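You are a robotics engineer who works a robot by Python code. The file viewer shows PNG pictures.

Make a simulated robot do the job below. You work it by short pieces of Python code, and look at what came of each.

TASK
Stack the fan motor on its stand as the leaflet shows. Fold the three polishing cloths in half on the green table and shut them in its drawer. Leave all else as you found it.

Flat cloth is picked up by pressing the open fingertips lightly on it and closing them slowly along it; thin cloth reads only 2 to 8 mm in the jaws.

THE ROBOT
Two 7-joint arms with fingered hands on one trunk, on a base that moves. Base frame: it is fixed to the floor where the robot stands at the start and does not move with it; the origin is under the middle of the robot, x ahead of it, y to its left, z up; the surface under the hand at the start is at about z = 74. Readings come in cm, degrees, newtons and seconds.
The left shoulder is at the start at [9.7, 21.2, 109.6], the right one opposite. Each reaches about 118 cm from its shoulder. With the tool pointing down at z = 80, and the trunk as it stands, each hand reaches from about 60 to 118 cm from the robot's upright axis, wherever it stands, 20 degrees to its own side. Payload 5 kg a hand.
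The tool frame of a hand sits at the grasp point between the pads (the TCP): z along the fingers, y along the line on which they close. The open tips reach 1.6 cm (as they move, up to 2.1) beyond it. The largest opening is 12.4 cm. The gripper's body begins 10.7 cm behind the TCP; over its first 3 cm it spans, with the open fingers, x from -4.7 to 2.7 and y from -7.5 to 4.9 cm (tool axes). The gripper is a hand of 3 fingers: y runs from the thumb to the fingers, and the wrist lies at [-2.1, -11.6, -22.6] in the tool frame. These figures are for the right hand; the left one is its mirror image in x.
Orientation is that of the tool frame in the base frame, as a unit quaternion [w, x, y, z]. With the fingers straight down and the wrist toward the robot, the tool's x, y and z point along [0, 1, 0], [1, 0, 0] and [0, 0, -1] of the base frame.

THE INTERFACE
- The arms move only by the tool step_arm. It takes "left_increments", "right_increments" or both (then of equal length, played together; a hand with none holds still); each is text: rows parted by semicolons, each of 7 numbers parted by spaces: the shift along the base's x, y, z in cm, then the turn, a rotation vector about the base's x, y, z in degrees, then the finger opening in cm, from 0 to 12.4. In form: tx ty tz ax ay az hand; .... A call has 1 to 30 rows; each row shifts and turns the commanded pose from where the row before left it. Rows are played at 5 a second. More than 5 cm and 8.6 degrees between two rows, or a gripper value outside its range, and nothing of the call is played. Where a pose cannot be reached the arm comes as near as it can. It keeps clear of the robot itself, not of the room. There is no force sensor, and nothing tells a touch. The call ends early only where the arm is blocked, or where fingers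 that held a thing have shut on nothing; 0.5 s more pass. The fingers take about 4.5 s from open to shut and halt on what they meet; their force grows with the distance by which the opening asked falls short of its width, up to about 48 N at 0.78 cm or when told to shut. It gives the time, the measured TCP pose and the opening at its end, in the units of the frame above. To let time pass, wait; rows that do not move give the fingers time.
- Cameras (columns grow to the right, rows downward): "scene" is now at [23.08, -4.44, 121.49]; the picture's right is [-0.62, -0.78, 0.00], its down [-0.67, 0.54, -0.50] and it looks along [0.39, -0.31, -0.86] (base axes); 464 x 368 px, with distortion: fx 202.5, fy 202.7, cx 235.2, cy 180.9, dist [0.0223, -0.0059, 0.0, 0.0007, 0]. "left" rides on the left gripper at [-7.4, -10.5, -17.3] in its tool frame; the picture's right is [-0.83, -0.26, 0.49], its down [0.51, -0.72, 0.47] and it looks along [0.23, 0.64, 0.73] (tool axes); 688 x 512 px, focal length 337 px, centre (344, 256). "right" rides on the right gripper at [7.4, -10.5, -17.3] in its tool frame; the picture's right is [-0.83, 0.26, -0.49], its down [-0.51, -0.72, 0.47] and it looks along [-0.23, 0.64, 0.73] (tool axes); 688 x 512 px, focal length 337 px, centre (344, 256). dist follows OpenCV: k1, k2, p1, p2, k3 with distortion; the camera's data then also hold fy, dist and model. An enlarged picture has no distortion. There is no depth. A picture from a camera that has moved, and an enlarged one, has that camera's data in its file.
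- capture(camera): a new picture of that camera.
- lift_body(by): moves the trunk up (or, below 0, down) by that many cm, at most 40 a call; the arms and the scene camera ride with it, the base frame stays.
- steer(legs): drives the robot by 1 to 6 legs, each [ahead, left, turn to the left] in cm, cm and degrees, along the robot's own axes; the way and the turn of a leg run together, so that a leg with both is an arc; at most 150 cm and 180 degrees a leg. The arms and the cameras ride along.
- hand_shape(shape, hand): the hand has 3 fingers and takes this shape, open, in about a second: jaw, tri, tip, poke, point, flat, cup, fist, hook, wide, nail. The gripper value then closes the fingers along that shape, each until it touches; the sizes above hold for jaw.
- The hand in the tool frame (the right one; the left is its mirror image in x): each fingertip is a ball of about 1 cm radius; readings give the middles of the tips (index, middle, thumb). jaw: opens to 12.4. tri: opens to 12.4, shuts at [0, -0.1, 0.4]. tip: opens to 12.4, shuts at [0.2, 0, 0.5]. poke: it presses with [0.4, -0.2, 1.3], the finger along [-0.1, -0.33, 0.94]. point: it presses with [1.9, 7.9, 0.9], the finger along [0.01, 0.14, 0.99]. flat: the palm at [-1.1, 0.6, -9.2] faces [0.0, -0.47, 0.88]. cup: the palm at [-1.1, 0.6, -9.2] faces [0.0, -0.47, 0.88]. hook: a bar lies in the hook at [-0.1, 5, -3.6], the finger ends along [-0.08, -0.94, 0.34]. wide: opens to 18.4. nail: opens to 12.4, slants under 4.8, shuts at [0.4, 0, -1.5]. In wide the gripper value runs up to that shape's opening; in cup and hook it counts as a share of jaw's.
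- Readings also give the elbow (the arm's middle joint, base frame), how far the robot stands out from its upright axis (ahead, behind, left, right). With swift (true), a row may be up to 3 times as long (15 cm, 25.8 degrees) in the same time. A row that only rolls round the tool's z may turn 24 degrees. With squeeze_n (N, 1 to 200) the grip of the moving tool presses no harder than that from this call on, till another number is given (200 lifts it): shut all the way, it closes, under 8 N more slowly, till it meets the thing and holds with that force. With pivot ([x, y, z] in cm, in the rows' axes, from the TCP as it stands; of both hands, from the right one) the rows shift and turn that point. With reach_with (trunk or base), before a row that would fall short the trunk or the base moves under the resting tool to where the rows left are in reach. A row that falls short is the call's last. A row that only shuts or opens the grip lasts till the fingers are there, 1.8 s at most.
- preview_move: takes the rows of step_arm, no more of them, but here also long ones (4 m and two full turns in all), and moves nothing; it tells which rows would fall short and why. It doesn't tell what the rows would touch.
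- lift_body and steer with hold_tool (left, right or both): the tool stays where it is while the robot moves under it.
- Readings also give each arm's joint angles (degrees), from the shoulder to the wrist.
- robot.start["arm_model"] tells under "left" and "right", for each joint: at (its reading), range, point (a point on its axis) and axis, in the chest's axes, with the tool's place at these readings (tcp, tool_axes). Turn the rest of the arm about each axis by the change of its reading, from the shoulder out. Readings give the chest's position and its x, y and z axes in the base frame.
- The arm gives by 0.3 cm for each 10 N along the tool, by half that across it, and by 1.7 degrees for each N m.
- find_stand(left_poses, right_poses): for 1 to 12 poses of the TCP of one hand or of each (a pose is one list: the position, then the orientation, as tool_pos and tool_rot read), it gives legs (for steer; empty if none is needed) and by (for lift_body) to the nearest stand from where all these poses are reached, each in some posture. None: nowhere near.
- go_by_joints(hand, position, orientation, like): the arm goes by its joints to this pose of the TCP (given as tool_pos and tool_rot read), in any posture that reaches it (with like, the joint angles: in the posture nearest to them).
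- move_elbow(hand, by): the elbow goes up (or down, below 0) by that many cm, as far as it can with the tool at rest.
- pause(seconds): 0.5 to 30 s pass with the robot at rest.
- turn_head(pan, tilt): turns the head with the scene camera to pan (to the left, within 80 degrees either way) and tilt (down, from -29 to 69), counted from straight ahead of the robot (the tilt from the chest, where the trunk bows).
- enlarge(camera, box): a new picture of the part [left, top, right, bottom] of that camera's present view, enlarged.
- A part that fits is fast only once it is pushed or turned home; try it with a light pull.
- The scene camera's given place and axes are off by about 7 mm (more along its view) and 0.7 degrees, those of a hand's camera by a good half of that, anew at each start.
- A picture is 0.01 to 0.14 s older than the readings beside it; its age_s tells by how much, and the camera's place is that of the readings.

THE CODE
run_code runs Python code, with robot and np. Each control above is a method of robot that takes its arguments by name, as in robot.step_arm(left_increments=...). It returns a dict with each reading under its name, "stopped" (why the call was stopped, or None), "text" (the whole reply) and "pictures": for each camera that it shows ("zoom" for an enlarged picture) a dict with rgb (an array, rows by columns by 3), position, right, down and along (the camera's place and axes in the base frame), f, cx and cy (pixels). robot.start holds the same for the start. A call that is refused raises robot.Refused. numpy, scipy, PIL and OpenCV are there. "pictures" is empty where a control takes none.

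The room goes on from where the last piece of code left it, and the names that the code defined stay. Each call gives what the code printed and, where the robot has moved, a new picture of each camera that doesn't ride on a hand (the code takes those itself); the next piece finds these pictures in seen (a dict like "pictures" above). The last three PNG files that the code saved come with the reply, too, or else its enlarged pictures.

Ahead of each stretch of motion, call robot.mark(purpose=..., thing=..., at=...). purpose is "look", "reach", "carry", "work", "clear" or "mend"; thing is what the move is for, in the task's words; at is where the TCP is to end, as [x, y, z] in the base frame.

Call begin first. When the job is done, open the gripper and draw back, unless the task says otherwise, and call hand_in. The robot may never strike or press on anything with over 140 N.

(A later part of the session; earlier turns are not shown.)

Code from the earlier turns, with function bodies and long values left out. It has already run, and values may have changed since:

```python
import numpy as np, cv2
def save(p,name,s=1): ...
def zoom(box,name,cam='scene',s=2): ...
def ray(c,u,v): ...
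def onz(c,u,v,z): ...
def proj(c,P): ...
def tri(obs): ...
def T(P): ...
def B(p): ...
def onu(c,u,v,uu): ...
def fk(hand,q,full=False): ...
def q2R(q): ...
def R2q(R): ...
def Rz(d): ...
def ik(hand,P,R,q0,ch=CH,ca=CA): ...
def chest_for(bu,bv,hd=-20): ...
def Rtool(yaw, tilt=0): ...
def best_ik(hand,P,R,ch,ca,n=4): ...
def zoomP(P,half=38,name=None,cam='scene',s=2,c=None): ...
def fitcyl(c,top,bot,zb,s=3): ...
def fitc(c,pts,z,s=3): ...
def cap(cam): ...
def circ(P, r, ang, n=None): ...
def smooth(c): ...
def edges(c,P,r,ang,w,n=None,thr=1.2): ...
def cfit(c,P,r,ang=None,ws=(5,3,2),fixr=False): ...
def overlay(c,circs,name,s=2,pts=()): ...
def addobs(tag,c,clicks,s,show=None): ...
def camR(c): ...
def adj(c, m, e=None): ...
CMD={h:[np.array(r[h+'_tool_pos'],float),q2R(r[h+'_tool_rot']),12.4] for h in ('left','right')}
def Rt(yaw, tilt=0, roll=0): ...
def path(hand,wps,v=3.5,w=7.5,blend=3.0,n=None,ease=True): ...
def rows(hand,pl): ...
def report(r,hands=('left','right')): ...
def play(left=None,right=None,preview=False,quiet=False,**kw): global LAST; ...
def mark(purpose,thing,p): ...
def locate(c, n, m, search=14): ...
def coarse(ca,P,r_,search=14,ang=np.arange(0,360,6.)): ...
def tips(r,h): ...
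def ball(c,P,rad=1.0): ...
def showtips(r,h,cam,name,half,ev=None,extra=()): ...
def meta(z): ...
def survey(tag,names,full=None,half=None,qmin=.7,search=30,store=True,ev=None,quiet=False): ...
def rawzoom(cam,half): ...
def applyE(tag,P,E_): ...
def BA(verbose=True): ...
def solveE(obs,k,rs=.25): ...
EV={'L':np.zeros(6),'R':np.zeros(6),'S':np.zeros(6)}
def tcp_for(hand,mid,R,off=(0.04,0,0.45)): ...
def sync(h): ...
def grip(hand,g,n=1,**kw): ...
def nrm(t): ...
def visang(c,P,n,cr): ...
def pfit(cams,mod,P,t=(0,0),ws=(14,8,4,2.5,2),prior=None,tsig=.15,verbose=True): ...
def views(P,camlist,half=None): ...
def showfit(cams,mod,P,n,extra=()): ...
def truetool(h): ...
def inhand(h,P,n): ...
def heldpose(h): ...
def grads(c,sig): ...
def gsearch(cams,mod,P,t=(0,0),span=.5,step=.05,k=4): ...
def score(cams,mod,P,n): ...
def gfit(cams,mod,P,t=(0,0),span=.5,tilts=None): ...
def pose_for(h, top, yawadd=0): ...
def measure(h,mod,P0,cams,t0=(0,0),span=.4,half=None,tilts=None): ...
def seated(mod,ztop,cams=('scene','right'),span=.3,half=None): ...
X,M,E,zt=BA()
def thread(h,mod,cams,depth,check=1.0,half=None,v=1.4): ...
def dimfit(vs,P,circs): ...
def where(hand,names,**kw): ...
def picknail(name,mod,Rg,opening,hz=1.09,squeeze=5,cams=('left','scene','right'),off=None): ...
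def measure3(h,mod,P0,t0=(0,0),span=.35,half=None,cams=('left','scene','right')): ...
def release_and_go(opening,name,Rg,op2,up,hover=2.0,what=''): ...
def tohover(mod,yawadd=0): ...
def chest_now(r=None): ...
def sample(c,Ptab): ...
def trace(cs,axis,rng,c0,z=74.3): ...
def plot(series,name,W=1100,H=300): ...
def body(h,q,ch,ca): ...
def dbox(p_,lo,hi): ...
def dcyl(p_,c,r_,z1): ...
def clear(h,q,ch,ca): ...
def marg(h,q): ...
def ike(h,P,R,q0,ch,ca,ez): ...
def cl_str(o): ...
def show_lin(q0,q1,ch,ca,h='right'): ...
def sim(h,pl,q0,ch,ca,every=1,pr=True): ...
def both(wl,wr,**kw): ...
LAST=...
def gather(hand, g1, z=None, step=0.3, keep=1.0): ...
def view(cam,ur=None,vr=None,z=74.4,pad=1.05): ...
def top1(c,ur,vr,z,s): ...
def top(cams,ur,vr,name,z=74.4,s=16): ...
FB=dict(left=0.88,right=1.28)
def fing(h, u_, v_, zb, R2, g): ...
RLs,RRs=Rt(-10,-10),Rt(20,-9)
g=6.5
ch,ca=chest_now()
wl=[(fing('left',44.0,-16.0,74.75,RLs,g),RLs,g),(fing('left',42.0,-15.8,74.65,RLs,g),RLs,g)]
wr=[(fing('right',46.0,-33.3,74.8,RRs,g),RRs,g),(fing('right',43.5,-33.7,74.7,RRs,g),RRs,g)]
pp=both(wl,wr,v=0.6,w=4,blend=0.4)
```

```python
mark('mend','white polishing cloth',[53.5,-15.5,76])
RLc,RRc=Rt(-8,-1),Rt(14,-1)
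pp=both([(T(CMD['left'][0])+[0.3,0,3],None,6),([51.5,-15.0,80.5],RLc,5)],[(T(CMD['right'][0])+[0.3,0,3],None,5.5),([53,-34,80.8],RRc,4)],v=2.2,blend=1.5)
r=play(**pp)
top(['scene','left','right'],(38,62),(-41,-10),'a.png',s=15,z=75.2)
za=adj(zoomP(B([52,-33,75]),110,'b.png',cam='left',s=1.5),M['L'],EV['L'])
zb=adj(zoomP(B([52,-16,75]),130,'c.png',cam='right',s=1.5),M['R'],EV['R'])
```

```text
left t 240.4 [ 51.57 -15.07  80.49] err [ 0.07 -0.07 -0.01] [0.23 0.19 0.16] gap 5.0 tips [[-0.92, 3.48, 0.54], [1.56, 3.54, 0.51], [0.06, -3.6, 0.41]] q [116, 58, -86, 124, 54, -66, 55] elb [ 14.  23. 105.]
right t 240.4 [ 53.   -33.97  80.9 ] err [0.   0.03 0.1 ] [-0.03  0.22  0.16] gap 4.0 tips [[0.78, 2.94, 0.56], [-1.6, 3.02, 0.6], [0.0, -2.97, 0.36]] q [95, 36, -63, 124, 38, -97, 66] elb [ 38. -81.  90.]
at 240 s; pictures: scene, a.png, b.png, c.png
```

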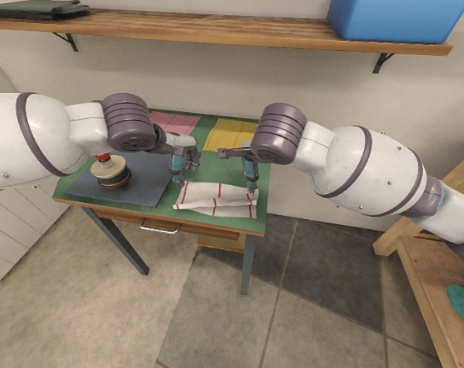

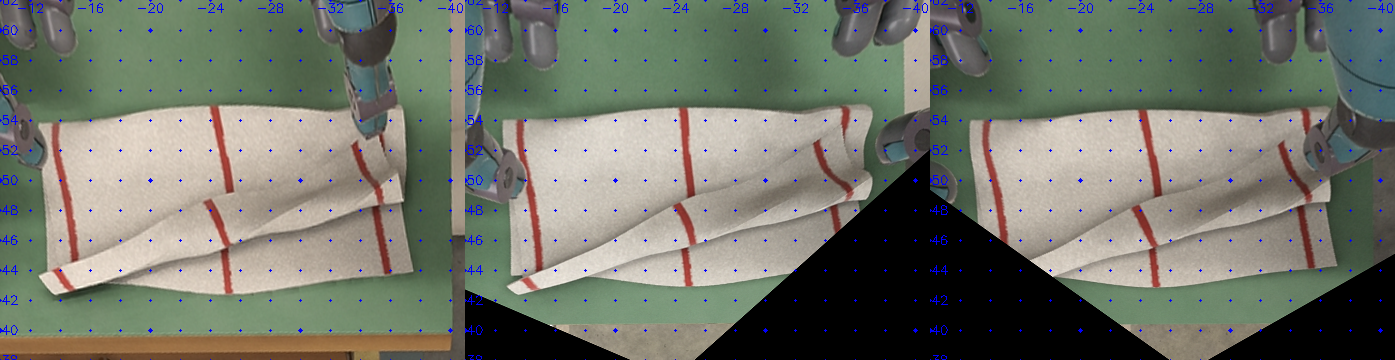

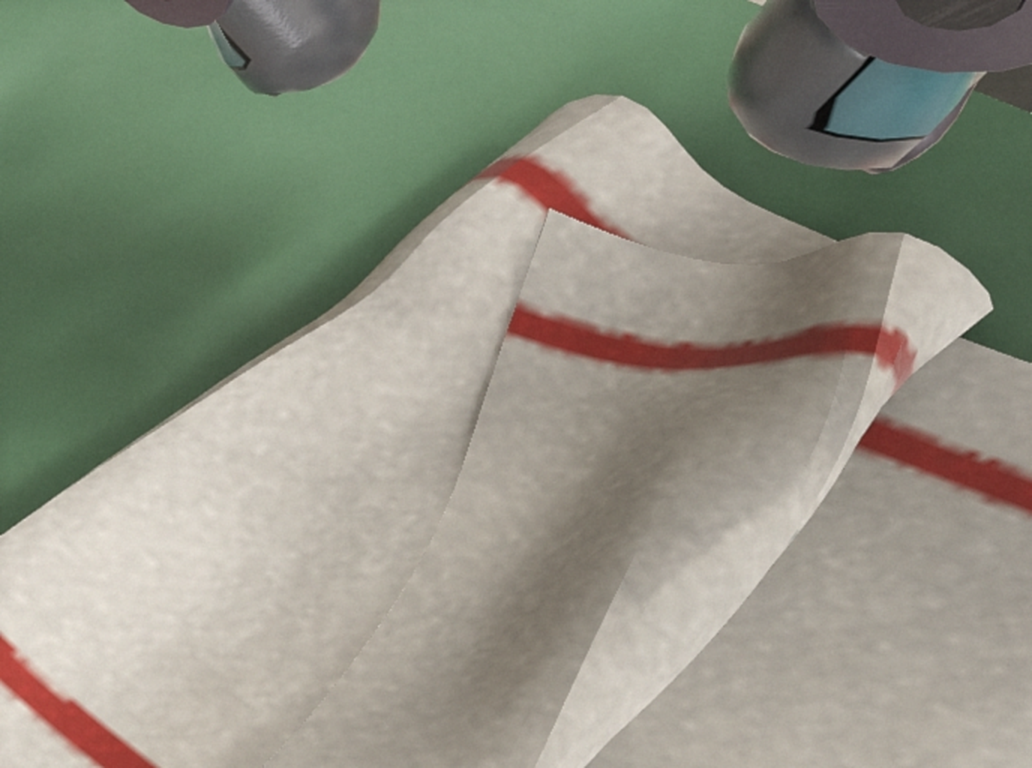

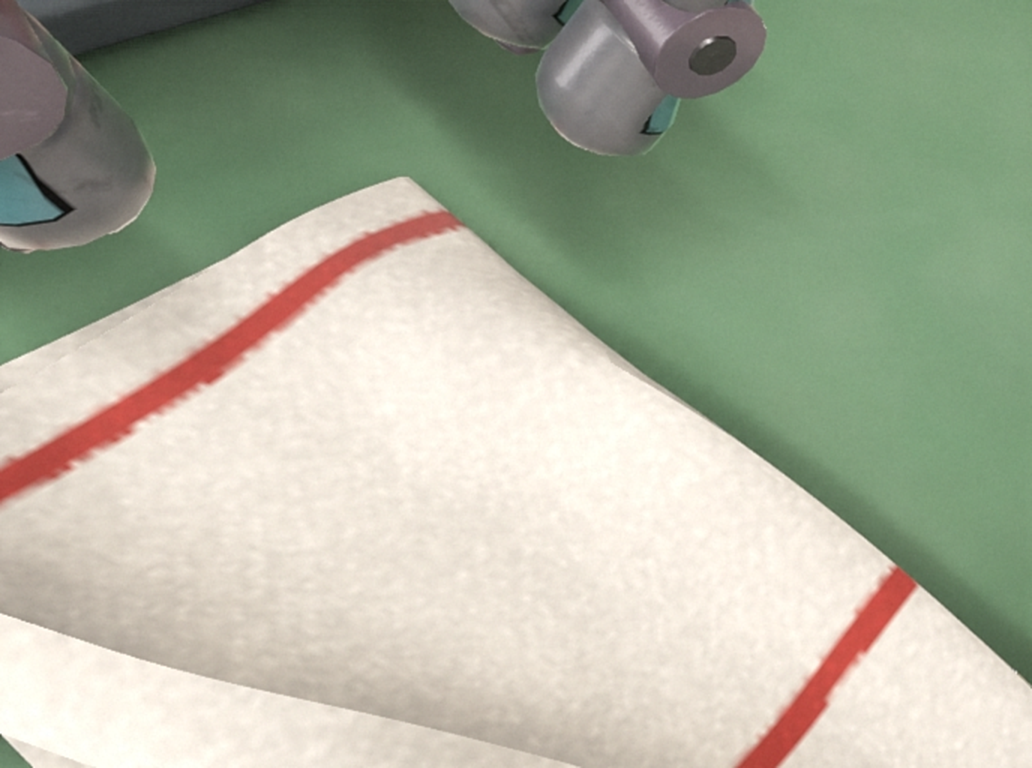

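```python
RLc,RRc=Rt(-8,-4),Rt(14,-6)
pL=fing('left',55.6,-15.4,74.15,RLc,3.8)-[0,0,0.04]; pR=fing('right',56.3,-32.1,74.15,RRc,3.0)-[0,0,0.03]
print(pL,pR)
mark('mend','white polishing cloth',pL)
pp=both([(pL+[0,0,2.2],RLc,3.8),(pL,RLc,3.8)],[(pR+[0,0,2.4],RRc,3.0),(pR,RRc,3.0)],v=0.9,blend=0.5)
r=play(**pp,squeeze_n=6)
for h in ('left','right'): print(h,T(tips(LAST,h)))
zoomP(B([53,-32,75]),120,'b.png',cam='left',s=1.3); zoomP(B([53,-15.5,75]),120,'c.png',cam='right',s=1.3)
```

```text
[ 52.78 -15.39  75.67] [ 53.91 -32.3   76.13]
left t 242.1 [ 52.8  -15.41  75.76] err [ 0.01 -0.02  0.09] [ 0.19 -0.14  0.16] gap 3.92 tips [[-0.82, 2.84, 0.55], [1.55, 2.91, 0.53], [-0.05, -2.98, 0.28]] q [113, 55, -89, 120, 53, -65, 55] elb [ 15.  22. 103.]
right t 242.1 [ 53.86 -32.21  76.22] err [-0.05  0.09  0.09] [0.12 0.22 0.14] gap 3.2 tips [[0.81, 2.48, 0.54], [-1.6, 2.46, 0.51], [-0.01, -2.45, 0.32]] q [93, 34, -65, 118, 39, -95, 65] elb [ 38. -79.  88.]
left [[ 55.45 -16.6   75.02]
 [ 55.85 -14.27  75.04]
 [ 49.82 -15.05  75.68]]
right [[ 56.   -30.83  75.42]
 [ 56.57 -33.17  75.44]
 [ 51.47 -32.82  76.17]]
at 242 s; pictures: scene, b.png, c.png
```

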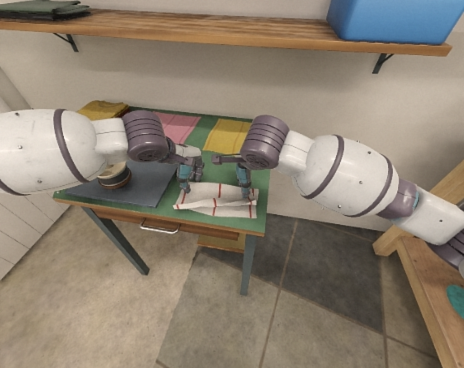

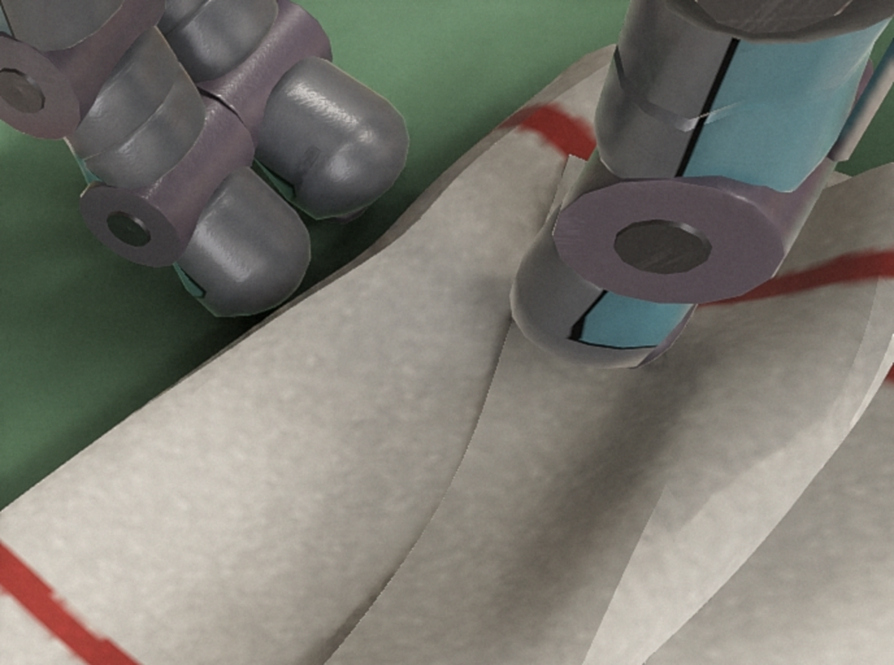

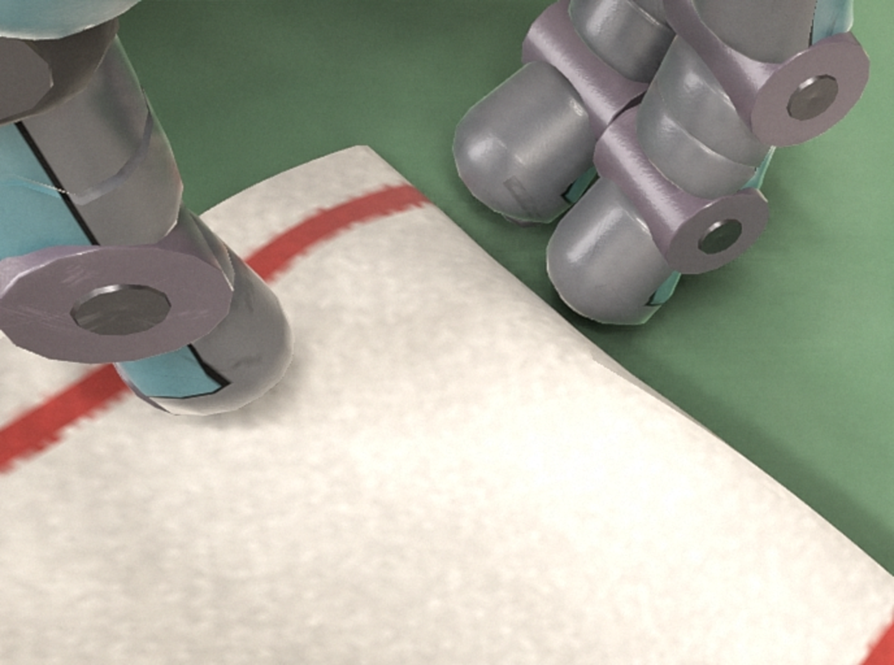

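```python
def gath(hand,g1,z0,z1,yaw,t0,t1,keep,step=0.3,n=None):
    P0,R0,g0=CMD[hand]; n=n or int(np.ceil(abs(g0-g1)/step-1e-6)); out=[]; y=Rt(yaw)[:,1]
    for k in range(1,n+1):
        s=k/n; g=g0+(g1-g0)*s; P_=P0-keep*y*(g0-g)/2; P_=np.array([P_[0],P_[1],z0+(z1-z0)*s])
        out.append((P_,Rt(yaw,t0+(t1-t0)*min(1,2*s)),g))
    return out
pl=gath('left',0,75.6,75.5,-8,-4,-1,0.3); pr=gath('right',0,76.08,75.92,14,-6,-4,1.0)
r=play(left=pl,right=pr,quiet=True)
r=play(left=[pl[-1]]*2,right=[pr[-1]]*2,squeeze_n=20)
for h in ('left','right'): print(h,T(tips(LAST,h)))
zoomP(B([52.5,-32,75]),120,'b.png',cam='left',s=1.3); zoomP(B([52.5,-15.5,75]),120,'c.png',cam='right',s=1.3)
top(['scene','left','right'],(38,62),(-41,-10),'a.png',s=15,z=75.2)
```

```text
left t 246.2 [ 52.2  -15.33  75.49] err [-0.02 -0.02 -0.01] [0.16 0.1  0.26] gap 0.9 tips [[-0.8, 1.22, 0.36], [1.61, 1.02, 0.3], [-0.05, -0.64, 0.1]] q [112, 57, -88, 122, 48, -63, 57] elb [ 14.  23. 103.]
right t 246.2 [ 52.4  -32.54  75.96] err [-0.06  0.13  0.04] [0.2  0.03 0.15] gap 0.5 tips [[0.81, 1.15, 0.37], [-1.58, 0.82, 0.24], [0.11, -0.85, 0.18]] q [92, 34, -66, 122, 36, -95, 67] elb [ 38. -80.  88.]
left [[ 53.3  -16.29  75.1 ]
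 [ 53.42 -13.87  75.17]
 [ 51.56 -15.29  75.4 ]]
right [[ 53.29 -31.48  75.51]
 [ 53.56 -33.88  75.66]
 [ 51.54 -32.64  75.84]]
at 246 s; pictures: scene, b.png, c.png, a.png
```

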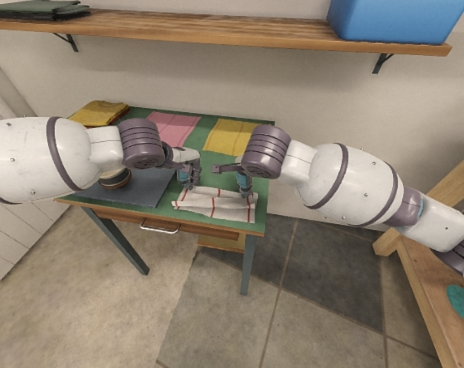

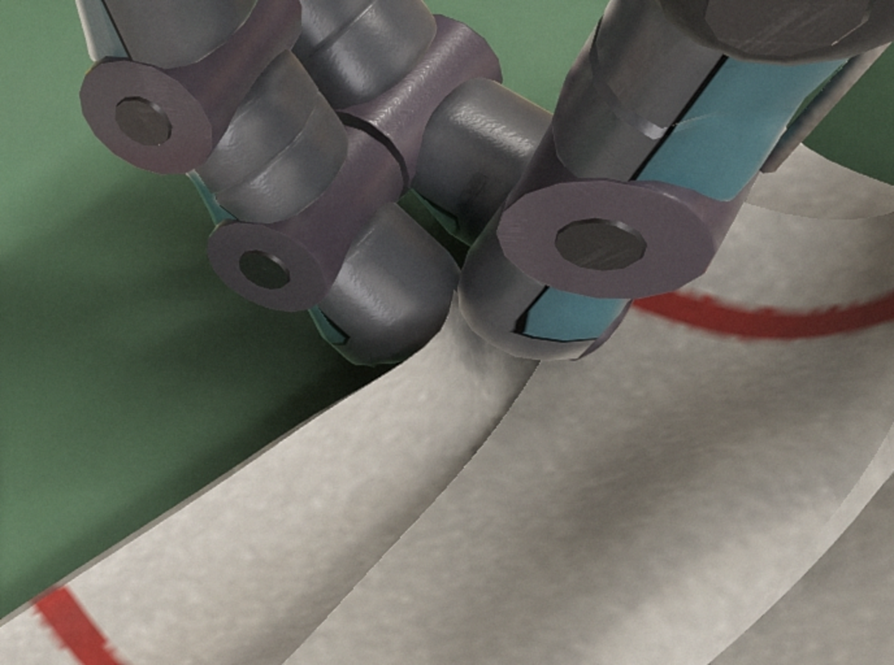

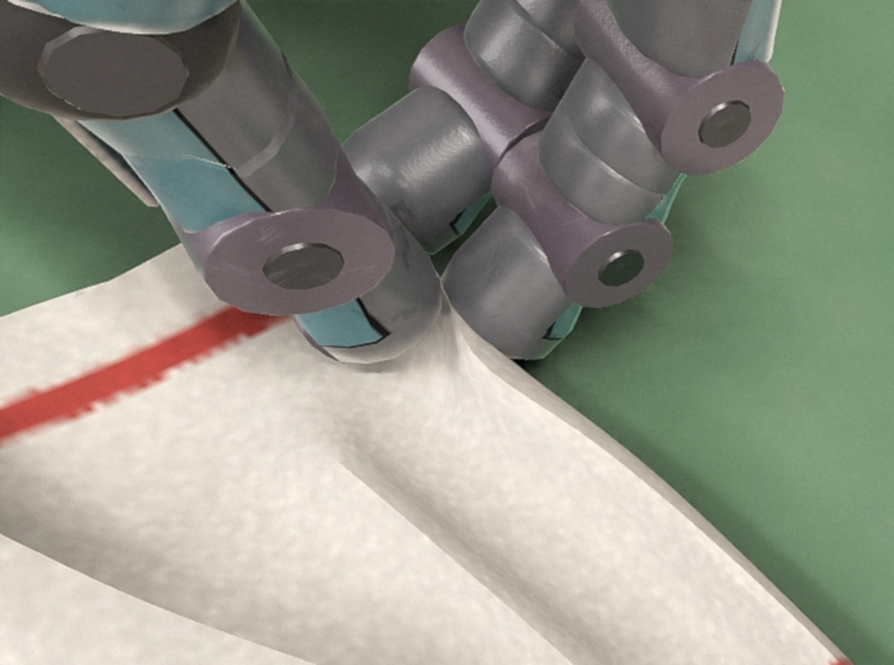

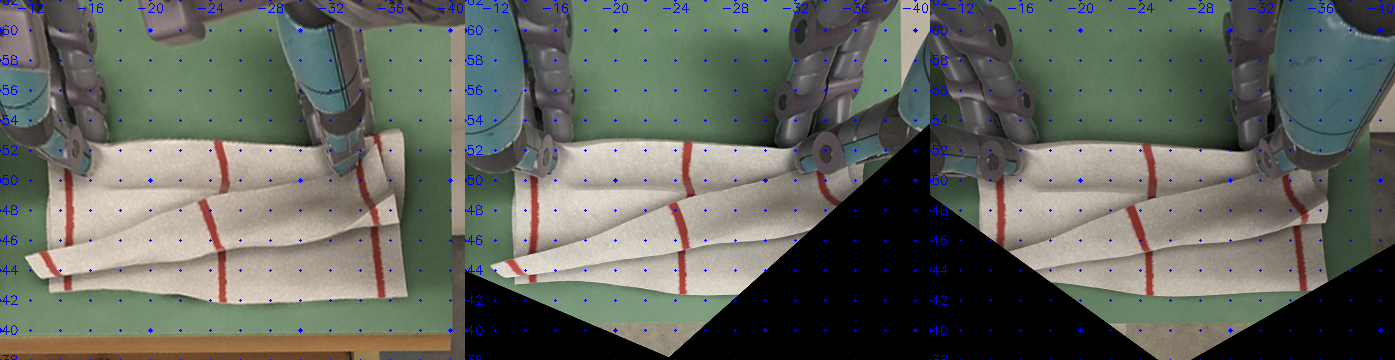

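```python
mark('mend','white polishing cloth',[52,-15.3,89.5])
pp=both([([52.1,-15.3,78],Rt(-8,0),0),([51.5,-15.3,89.2],Rt(-8,2),0)],[([52.3,-32.6,78.4],Rt(14,-2),0),([51.5,-32.6,89.6],Rt(14,2),0)],v=1.2,blend=1)
r=play(**pp)
zoomP(B([51,-24,82]),62,'a.png',s=2.2)
save(cap('left'),'b.png',1.4); save(cap('right'),'c.png',1.4)
```

```text
left t 249.4 [ 51.47 -15.35  89.19] err [-0.03 -0.05 -0.01] [0.21 0.26 0.26] gap 0.68 tips [[-0.8, 1.22, 0.36], [1.42, 0.93, 0.37], [-0.05, -0.64, 0.1]] q [122, 59, -83, 126, 60, -70, 55] elb [ 13.  24. 108.]
right t 249.4 [ 51.45 -32.54  89.6 ] err [-0.05  0.06 -0.  ] [ 0.28 -0.03  0.17] gap 0.5 tips [[0.92, 1.0, 0.38], [-1.55, 0.72, 0.3], [-0.05, -0.67, 0.1]] q [101, 33, -59, 128, 42, -105, 68] elb [ 41. -78.  93.]
at 251 s; pictures: scene, a.png, b.png, c.png
```

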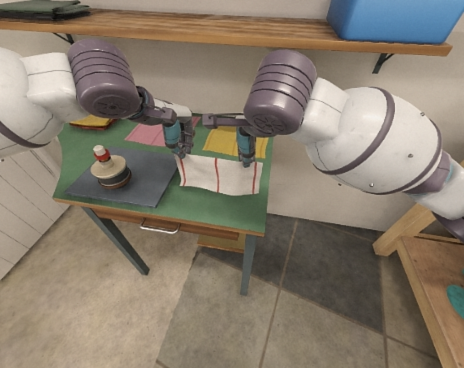

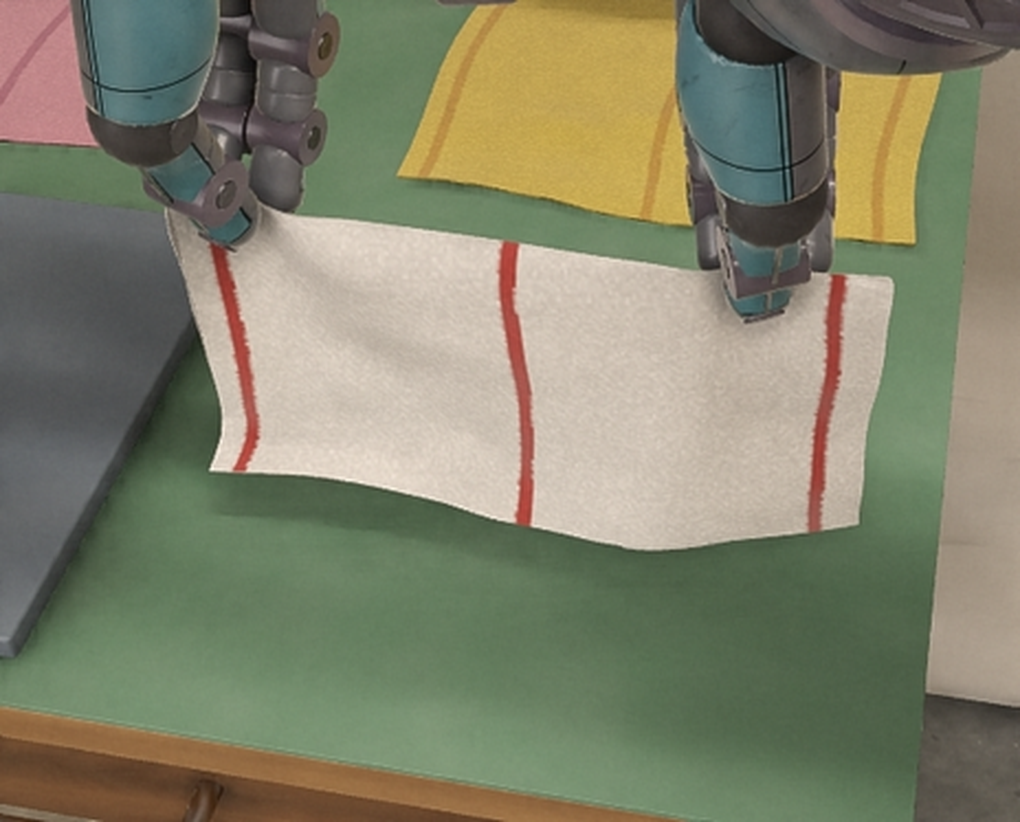

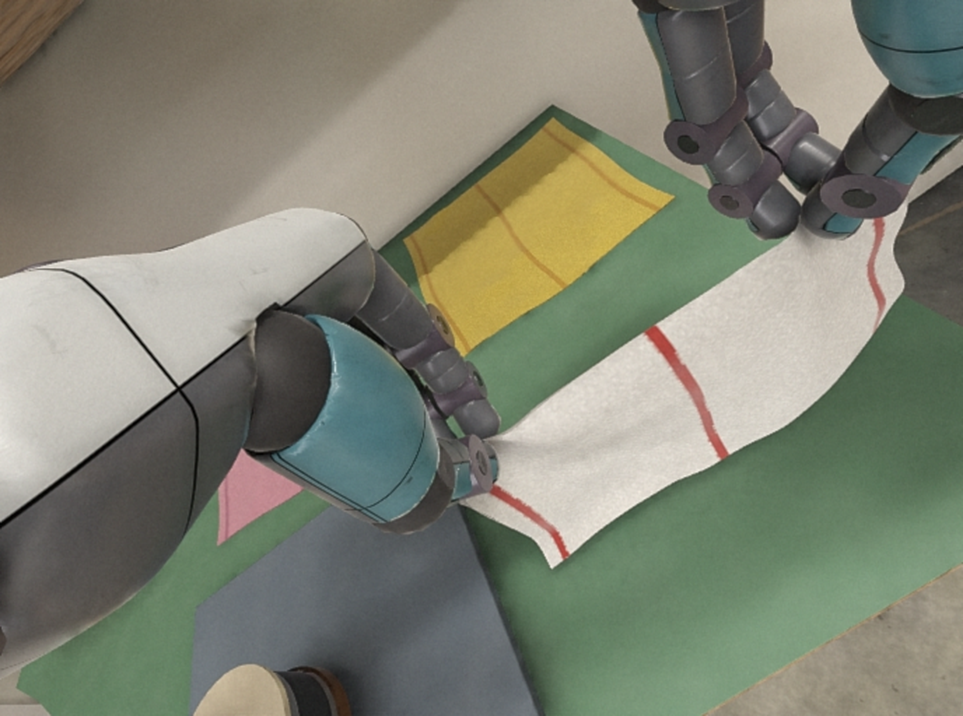

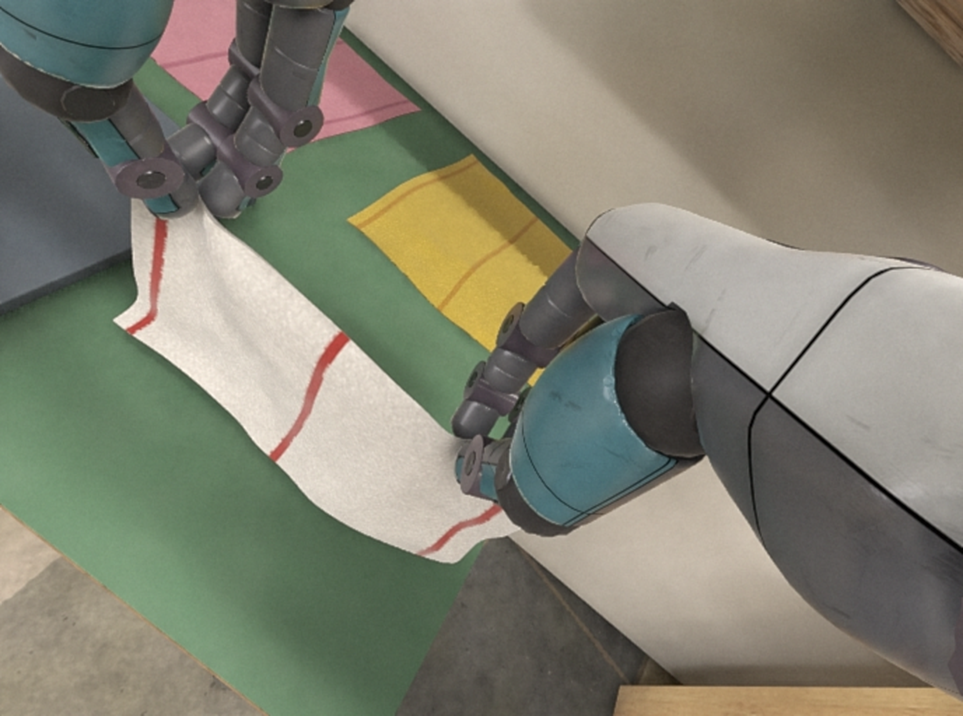

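```python
cl=view('left'); cr=view('right'); zs=adj(zoomP(B([51,-24,82]),62,None),M['S'])
for n_,obs in dict(L=[(cl,567/1.4,558/1.4),(cr,128/1.4,333/1.4),(zs,238/2.2,470/2.2)],Mi=[(cl,726/1.4,457/1.4),(cr,272/1.4,458/1.4),(zs,523/2.2,525/2.2)],R=[(cr,420/1.4,553/1.4),(zs,814/2.2,531/2.2)],topM=[(cl,650/1.4,329/1.4),(cr,343/1.4,336/1.4),(zs,510/2.2,243/2.2)]).items():
    P_,e_=tri(obs); print(n_,T(P_),e_)
```

```text
L [ 49.12 -14.27  78.33] [0.07, 0.04, 0.04]
Mi [ 49.17 -24.93  77.69] [0.12, 0.16, 0.09]
R [ 50.45 -35.29  78.06] [0.12, 0.12]
topM [ 50.82 -24.67  89.48] [0.14, 0.17, 0.09]
at 251 s; pictures: 1038_zoom.png
```

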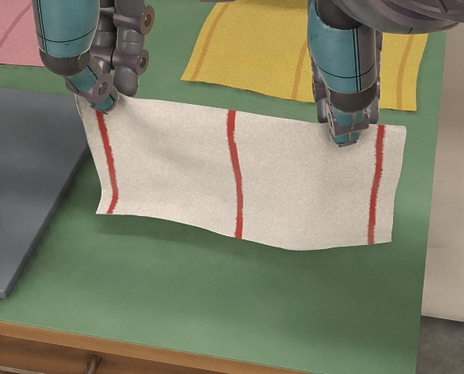

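```python
mark('carry','white polishing cloth',[62,-15.3,76.3])
pp=both([([51.3,-15.3,86.3],Rt(-8,0),0),([55.5,-15.3,82],Rt(-8,-3),0),([60,-15.3,77.8],Rt(-8,-7),0),([62.3,-15.3,76.2],Rt(-8,-8),0)],
        [([51.3,-32.6,86.7],Rt(14,0),0),([55.5,-32.6,82.4],Rt(14,-3),0),([60,-32.6,78.2],Rt(14,-7),0),([62.3,-32.6,76.6],Rt(14,-8),0)],v=1.1,blend=1.2)
ch,ca=chest_now()
for h in pp: sim(h,pp[h],LAST[h+'_joint angles'],ch,ca,pr=False)
r=play(**pp)
top(['scene','left','right'],(42,68),(-41,-10),'a.png',s=15,z=74.6)
```

```text
left {'shelf': (15.4, 'wrist'), 'wall': (33.6, 'hand'), 'motor': (7.2, 'fore'), 'table': (5.8, 'hand')} [116.  46. -88. 103.  62. -64.  45.] e0.0
right {'shelf': (14.9, 'wrist'), 'wall': (33.5, 'hand'), 'motor': (30.1, 'cam'), 'table': (6.2, 'hand')} [ 96.  31. -63. 106.  43. -90.  56.] e0.0
left t 255.5 [ 62.26 -15.36  76.14] err [-0.04 -0.06 -0.06] [-0.2  -0.25  0.14] gap 0.68 tips [[-0.8, 1.22, 0.36], [1.42, 0.93, 0.37], [-0.05, -0.64, 0.1]] q [116, 46, -88, 103, 62, -64, 45] elb [ 22.  18. 103.]
right t 255.5 [ 62.23 -32.48  76.64] err [-0.07  0.12  0.04] [0.05 0.14 0.23] gap 0.5 tips [[0.92, 1.0, 0.38], [-1.55, 0.72, 0.3], [-0.05, -0.67, 0.1]] q [96, 31, -63, 106, 43, -90, 56] elb [ 40. -77.  90.]
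at 255 s; pictures: scene, a.png
```

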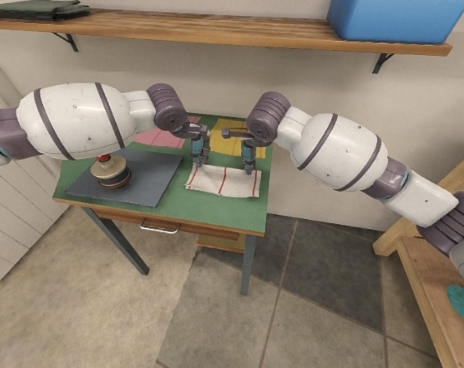

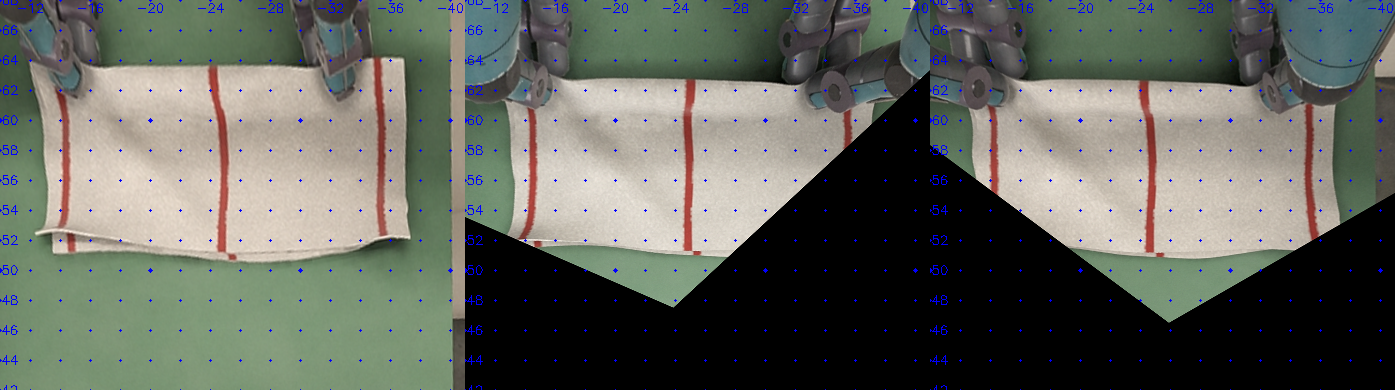

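```python
mark('clear','white polishing cloth',[63,-15.3,79.5])
pp=both([([62.4,-15.3,76.5],Rt(-8,-6),2.4),([62.6,-15.3,77.6],Rt(-8,-3),4.2),([63.5,-15.3,79.6],Rt(-8,3),6)],
        [([62.4,-32.6,76.9],Rt(14,-6),2.4),([62.6,-32.7,78],Rt(14,-3),4.2),([63.5,-33.2,80],Rt(14,3),6)],v=0.8,w=1.6,blend=0.4)
r=play(**pp)
top(['scene','left','right'],(46,70),(-41,-10),'a.png',s=15,z=74.6)
zs=adj(zoom([230,5,310,65],'b.png',s=2),M['S'])
```

```text
left t 257.5 [ 63.54 -15.37  79.62] err [ 0.04 -0.07  0.02] [ 0.18 -0.23  0.27] gap 5.11 tips [[-0.78, 3.63, 0.49], [1.52, 3.55, 0.5], [0.15, -3.73, 0.27]] q [116, 50, -87, 108, 52, -59, 51] elb [ 20.  20. 104.]
right t 257.5 [ 63.41 -33.11  80.04] err [-0.09  0.09  0.04] [0.18 0.22 0.17] gap 4.57 tips [[0.88, 3.43, 0.58], [-1.47, 3.37, 0.54], [0.04, -3.54, 0.38]] q [96, 34, -63, 112, 35, -87, 59] elb [ 39. -79.  90.]
at 258 s; pictures: scene, a.png, b.png
```

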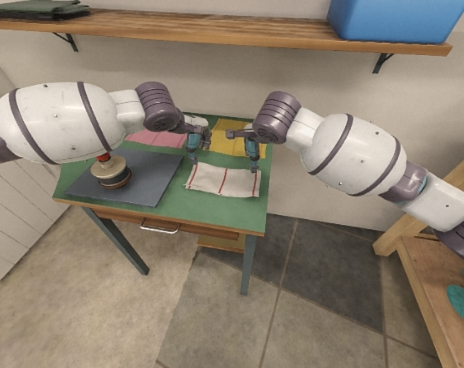

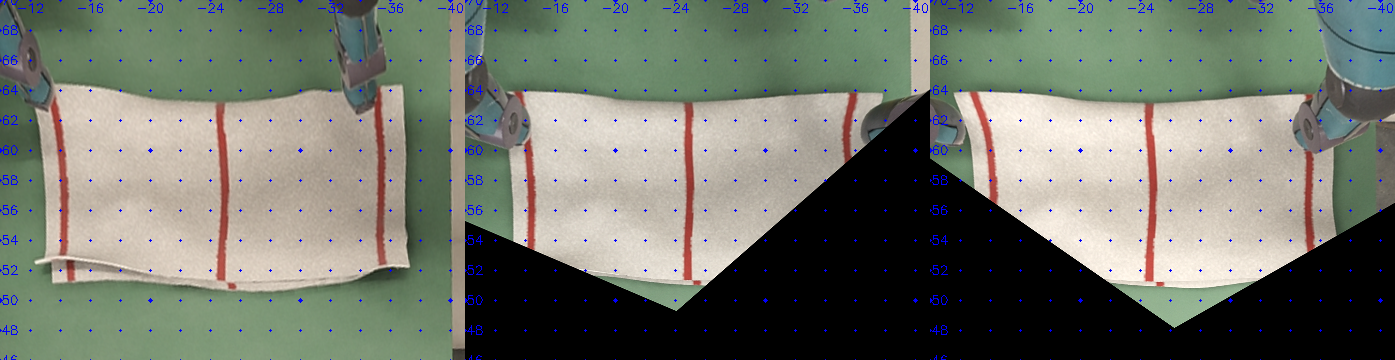

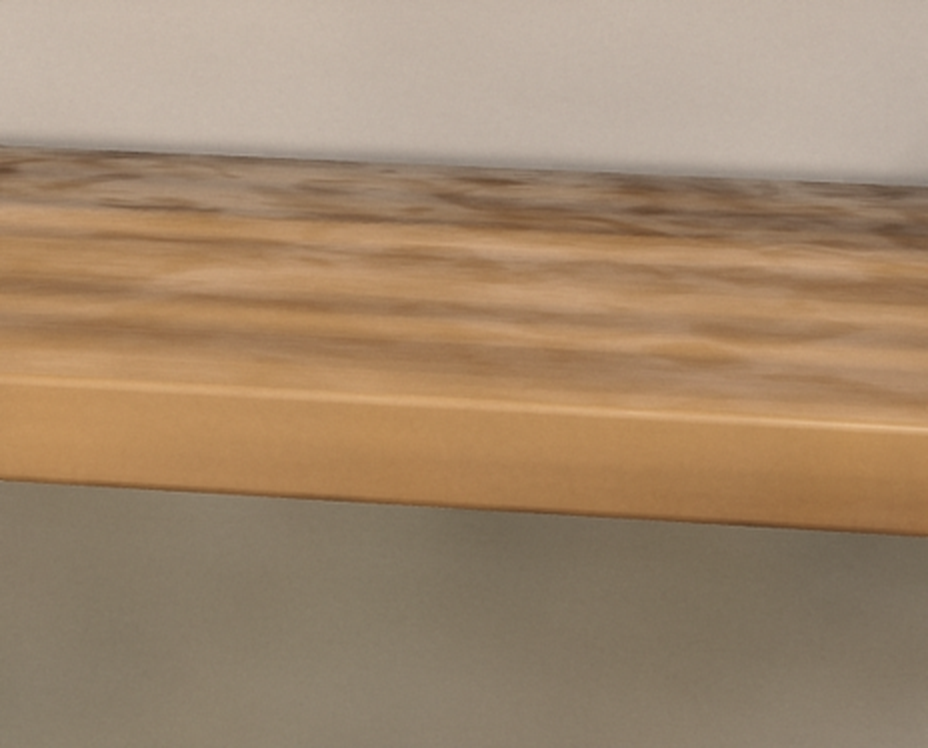

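```python
for uw in (100.3,102):
    Pj=onu(zs,464/2,166/2,uw); Pf=onz(zs,464/2,403/2,Pj[2]); Pl=onu(zs,464/2,508/2,T(Pf)[0]); print(T(Pj),T(Pf),T(Pl))
ch,ca=chest_now()
YL,YR=-6,12
pp=both([([72,-15.3,79.6],Rt(YL,8),7),([81.5,-15.2,78.6],Rt(YL,4),7),([84.3,-15.2,77.4],Rt(YL,0),7)],
        [([72,-34,80],Rt(YR,8),7),([81.5,-34.6,79],Rt(YR,4),7),([84.1,-34.8,77.8],Rt(YR,0),7)],v=2.4,blend=2)
for h in pp: sim(h,pp[h],LAST[h+'_joint angles'],ch,ca,pr=False)
r=play(**pp,preview=True)
```

```text
[100.3  -32.25 112.03] [ 71.05 -34.33 112.03] [ 71.05 -34.58 110.17]
[102.   -32.15 111.81] [ 72.19 -34.28 111.81] [ 72.19 -34.53 109.9 ]
left {'shelf': (5.1, 'wrist'), 'wall': (12.7, 'hand'), 'motor': (5.5, 'fore'), 'table': (7.2, 'hand')} [117.  27. -85.  65.  66. -53.  28.] e0.0
right {'shelf': (4.7, 'wrist'), 'wall': (12.8, 'hand'), 'motor': (31.9, 'cam'), 'table': (7.6, 'hand')} [103.  25. -62.  74.  41. -72.  41.] e0.0
10 every row is in reach
left fingertips at the last pose, as now bent (base frame): [[77.1, -45.6, 76.8], [78.1, -43.5, 76.8], [70.3, -41.3, 77.0]]
right fingertips at the last pose, as now bent (base frame): [[71.1, -61.0, 77.3], [70.7, -63.4, 77.3], [63.1, -60.8, 77.4]]
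at 258 s; pictures: scene
```

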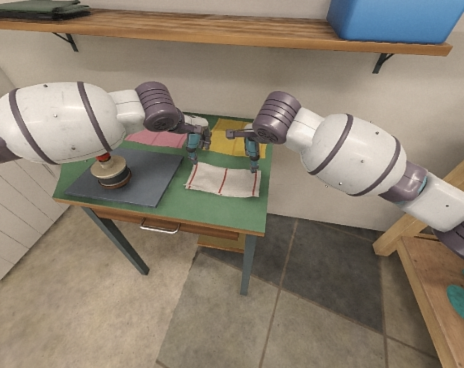

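```python
mark('reach','yellow polishing cloth',[84.5,-15.2,75.6])
pp=both([([72,-15.3,79.6],Rt(YL,8),7),([81.5,-15.2,78.6],Rt(YL,4),7),([84.5,-15.2,77.2],Rt(YL,0),7)],
        [([72,-34,80],Rt(YR,8),7),([81.5,-34.4,79],Rt(YR,4),7),([84.3,-34.5,77.6],Rt(YR,0),7)],v=2.4,blend=2)
def chain(pp,wl,wr,**kw):
    sv={h:CMD[h] for h in pp}
    for h in pp: CMD[h]=list(pp[h][-1])
    p2=both(wl,wr,**kw)
    for h in pp: CMD[h]=sv[h]
    return {h:pp[h]+p2[h] for h in pp}
pp=chain(pp,[([84.5,-15.2,75.7],None,7)],[([84.3,-34.5,76.1],None,7)],v=0.6)
r=play(**pp,squeeze_n=6)
for h in ('left','right'): print(h,T(tips(LAST,h)))
top(['scene','left','right'],(68,100),(-41,-10),'a.png',s=15,z=74.35)
zoomP(B([85,-34.5,75]),130,'b.png',cam='left',s=1.3); zoomP(B([85,-15.2,75]),130,'c.png',cam='right',s=1.3)
```

```text
left t 261.0 [ 84.5  -15.24  75.64] err [-0.   -0.04 -0.06] [-0.14 -0.18 -0.15] gap 6.8 tips [[-0.94, 4.36, 0.48], [1.62, 4.34, 0.55], [-0.03, -4.69, 0.27]] q [116, 27, -86, 64, 66, -52, 28] elb [ 33.   6. 102.]
right t 261.0 [ 84.22 -34.35  76.1 ] err [-0.08  0.15 -0.  ] [0.21 0.14 0.13] gap 6.88 tips [[0.93, 4.44, 0.5], [-1.66, 4.42, 0.51], [0.03, -4.55, 0.4]] q [102, 24, -62, 73, 41, -70, 41] elb [ 43. -71.  93.]
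left [[ 88.73 -16.64  75.18]
 [ 88.99 -14.09  75.1 ]
 [ 79.83 -14.77  75.35]]
right [[ 88.36 -32.5   75.6 ]
 [ 88.89 -35.04  75.58]
 [ 79.76 -35.27  75.71]]
at 261 s; pictures: scene, a.png, b.png, c.png
```

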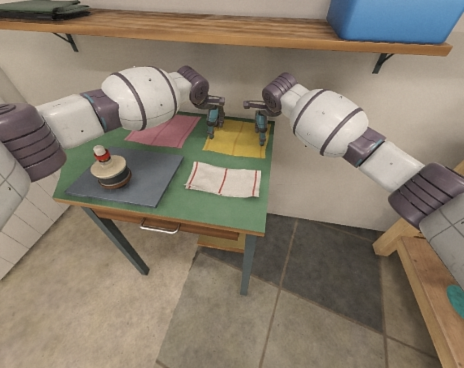

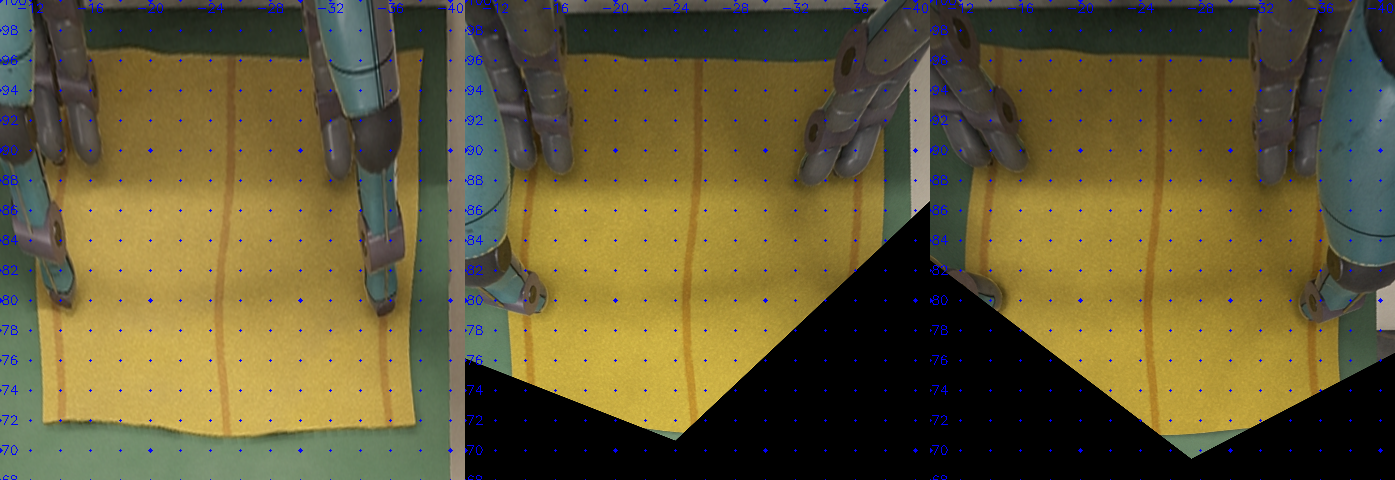

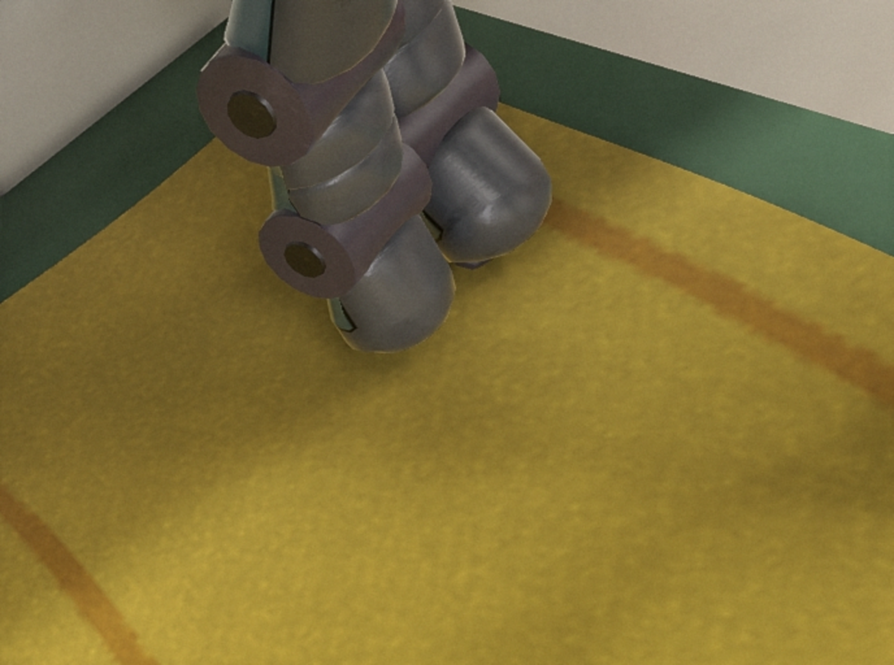

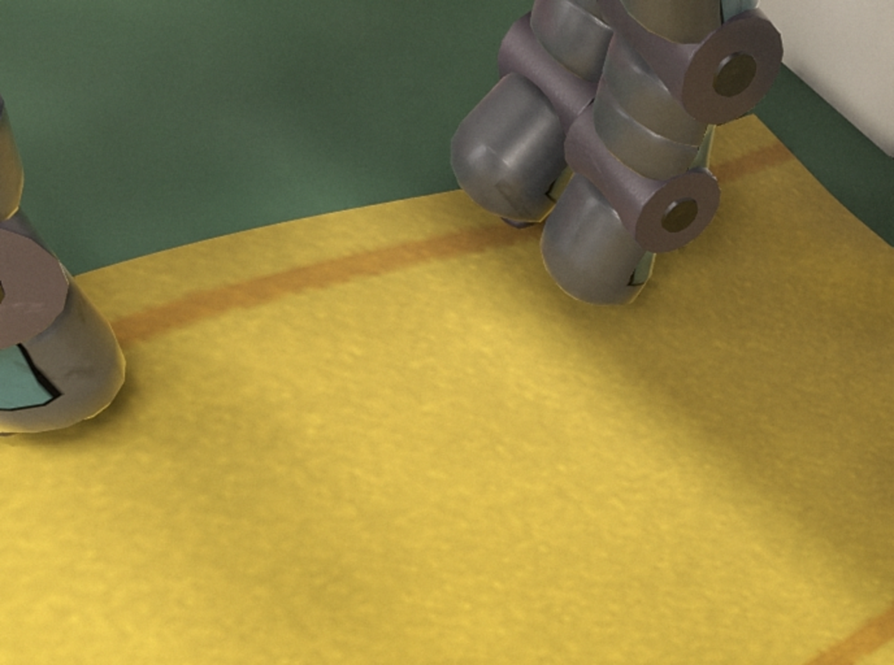

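```python
mark('work','yellow polishing cloth',[84.5,-15.2,75.5])
zl_,zr_=75.47,75.9
pl=[(B([84.5,-15.2,zl_]),Rt(YL),7)]*2; pr=[(B([84.3,-34.5,zr_]),Rt(YR),7)]*2
r=play(left=pl,right=pr)
pl=gath('left',4.0,zl_,zl_,YL,0,0,0); pr=gath('right',4.0,zr_,zr_,YR,0,0,0)
r=play(left=pl,right=pr)
for h in ('left','right'): print(h,T(tips(LAST,h)))
top(['scene','left','right'],(68,100),(-41,-10),'a.png',s=15,z=74.35)
zoomP(B([85,-34.5,75]),130,'b.png',cam='left',s=1.3); zoomP(B([85,-15.2,75]),130,'c.png',cam='right',s=1.3)
```

```text
left t 261.4 [ 84.52 -15.26  75.46] err [ 0.02 -0.06 -0.01] [-0.21 -0.27 -0.15] gap 6.8 tips [[-0.94, 4.36, 0.48], [1.62, 4.34, 0.55], [-0.03, -4.69, 0.27]] q [116, 27, -86, 64, 66, -51, 28] elb [ 33.   6. 102.]
right t 261.4 [ 84.21 -34.34  76.04] err [-0.09  0.16  0.14] [0.31 0.09 0.13] gap 6.88 tips [[0.93, 4.44, 0.5], [-1.66, 4.42, 0.51], [0.03, -4.55, 0.4]] q [102, 24, -62, 73, 41, -70, 41] elb [ 43. -71.  93.]
left t 264.3 [ 84.53 -15.26  75.47] err [ 0.03 -0.06  0.  ] [-0.21 -0.27 -0.15] gap 3.71 tips [[-0.73, 2.73, 0.37], [1.49, 3.08, 0.35], [-0.14, -2.34, 0.3]] q [116, 27, -86, 64, 66, -51, 28] elb [ 33.   6. 102.]
right t 264.3 [ 84.2  -34.32  76.  ] err [-0.1   0.18  0.1 ] [0.21 0.14 0.13] gap 3.67 tips [[0.75, 2.61, 0.47], [-1.43, 2.9, 0.48], [0.06, -2.31, 0.25]] q [102, 24, -62, 73, 41, -70, 41] elb [ 43. -71.  93.]
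left [[ 87.16 -16.28  75.12]
 [ 87.75 -14.11  75.13]
 [ 82.19 -15.15  75.16]]
right [[ 86.59 -33.04  75.53]
 [ 87.33 -35.11  75.51]
 [ 81.93 -34.75  75.75]]
at 264 s; pictures: scene, a.png, b.png, c.png
```

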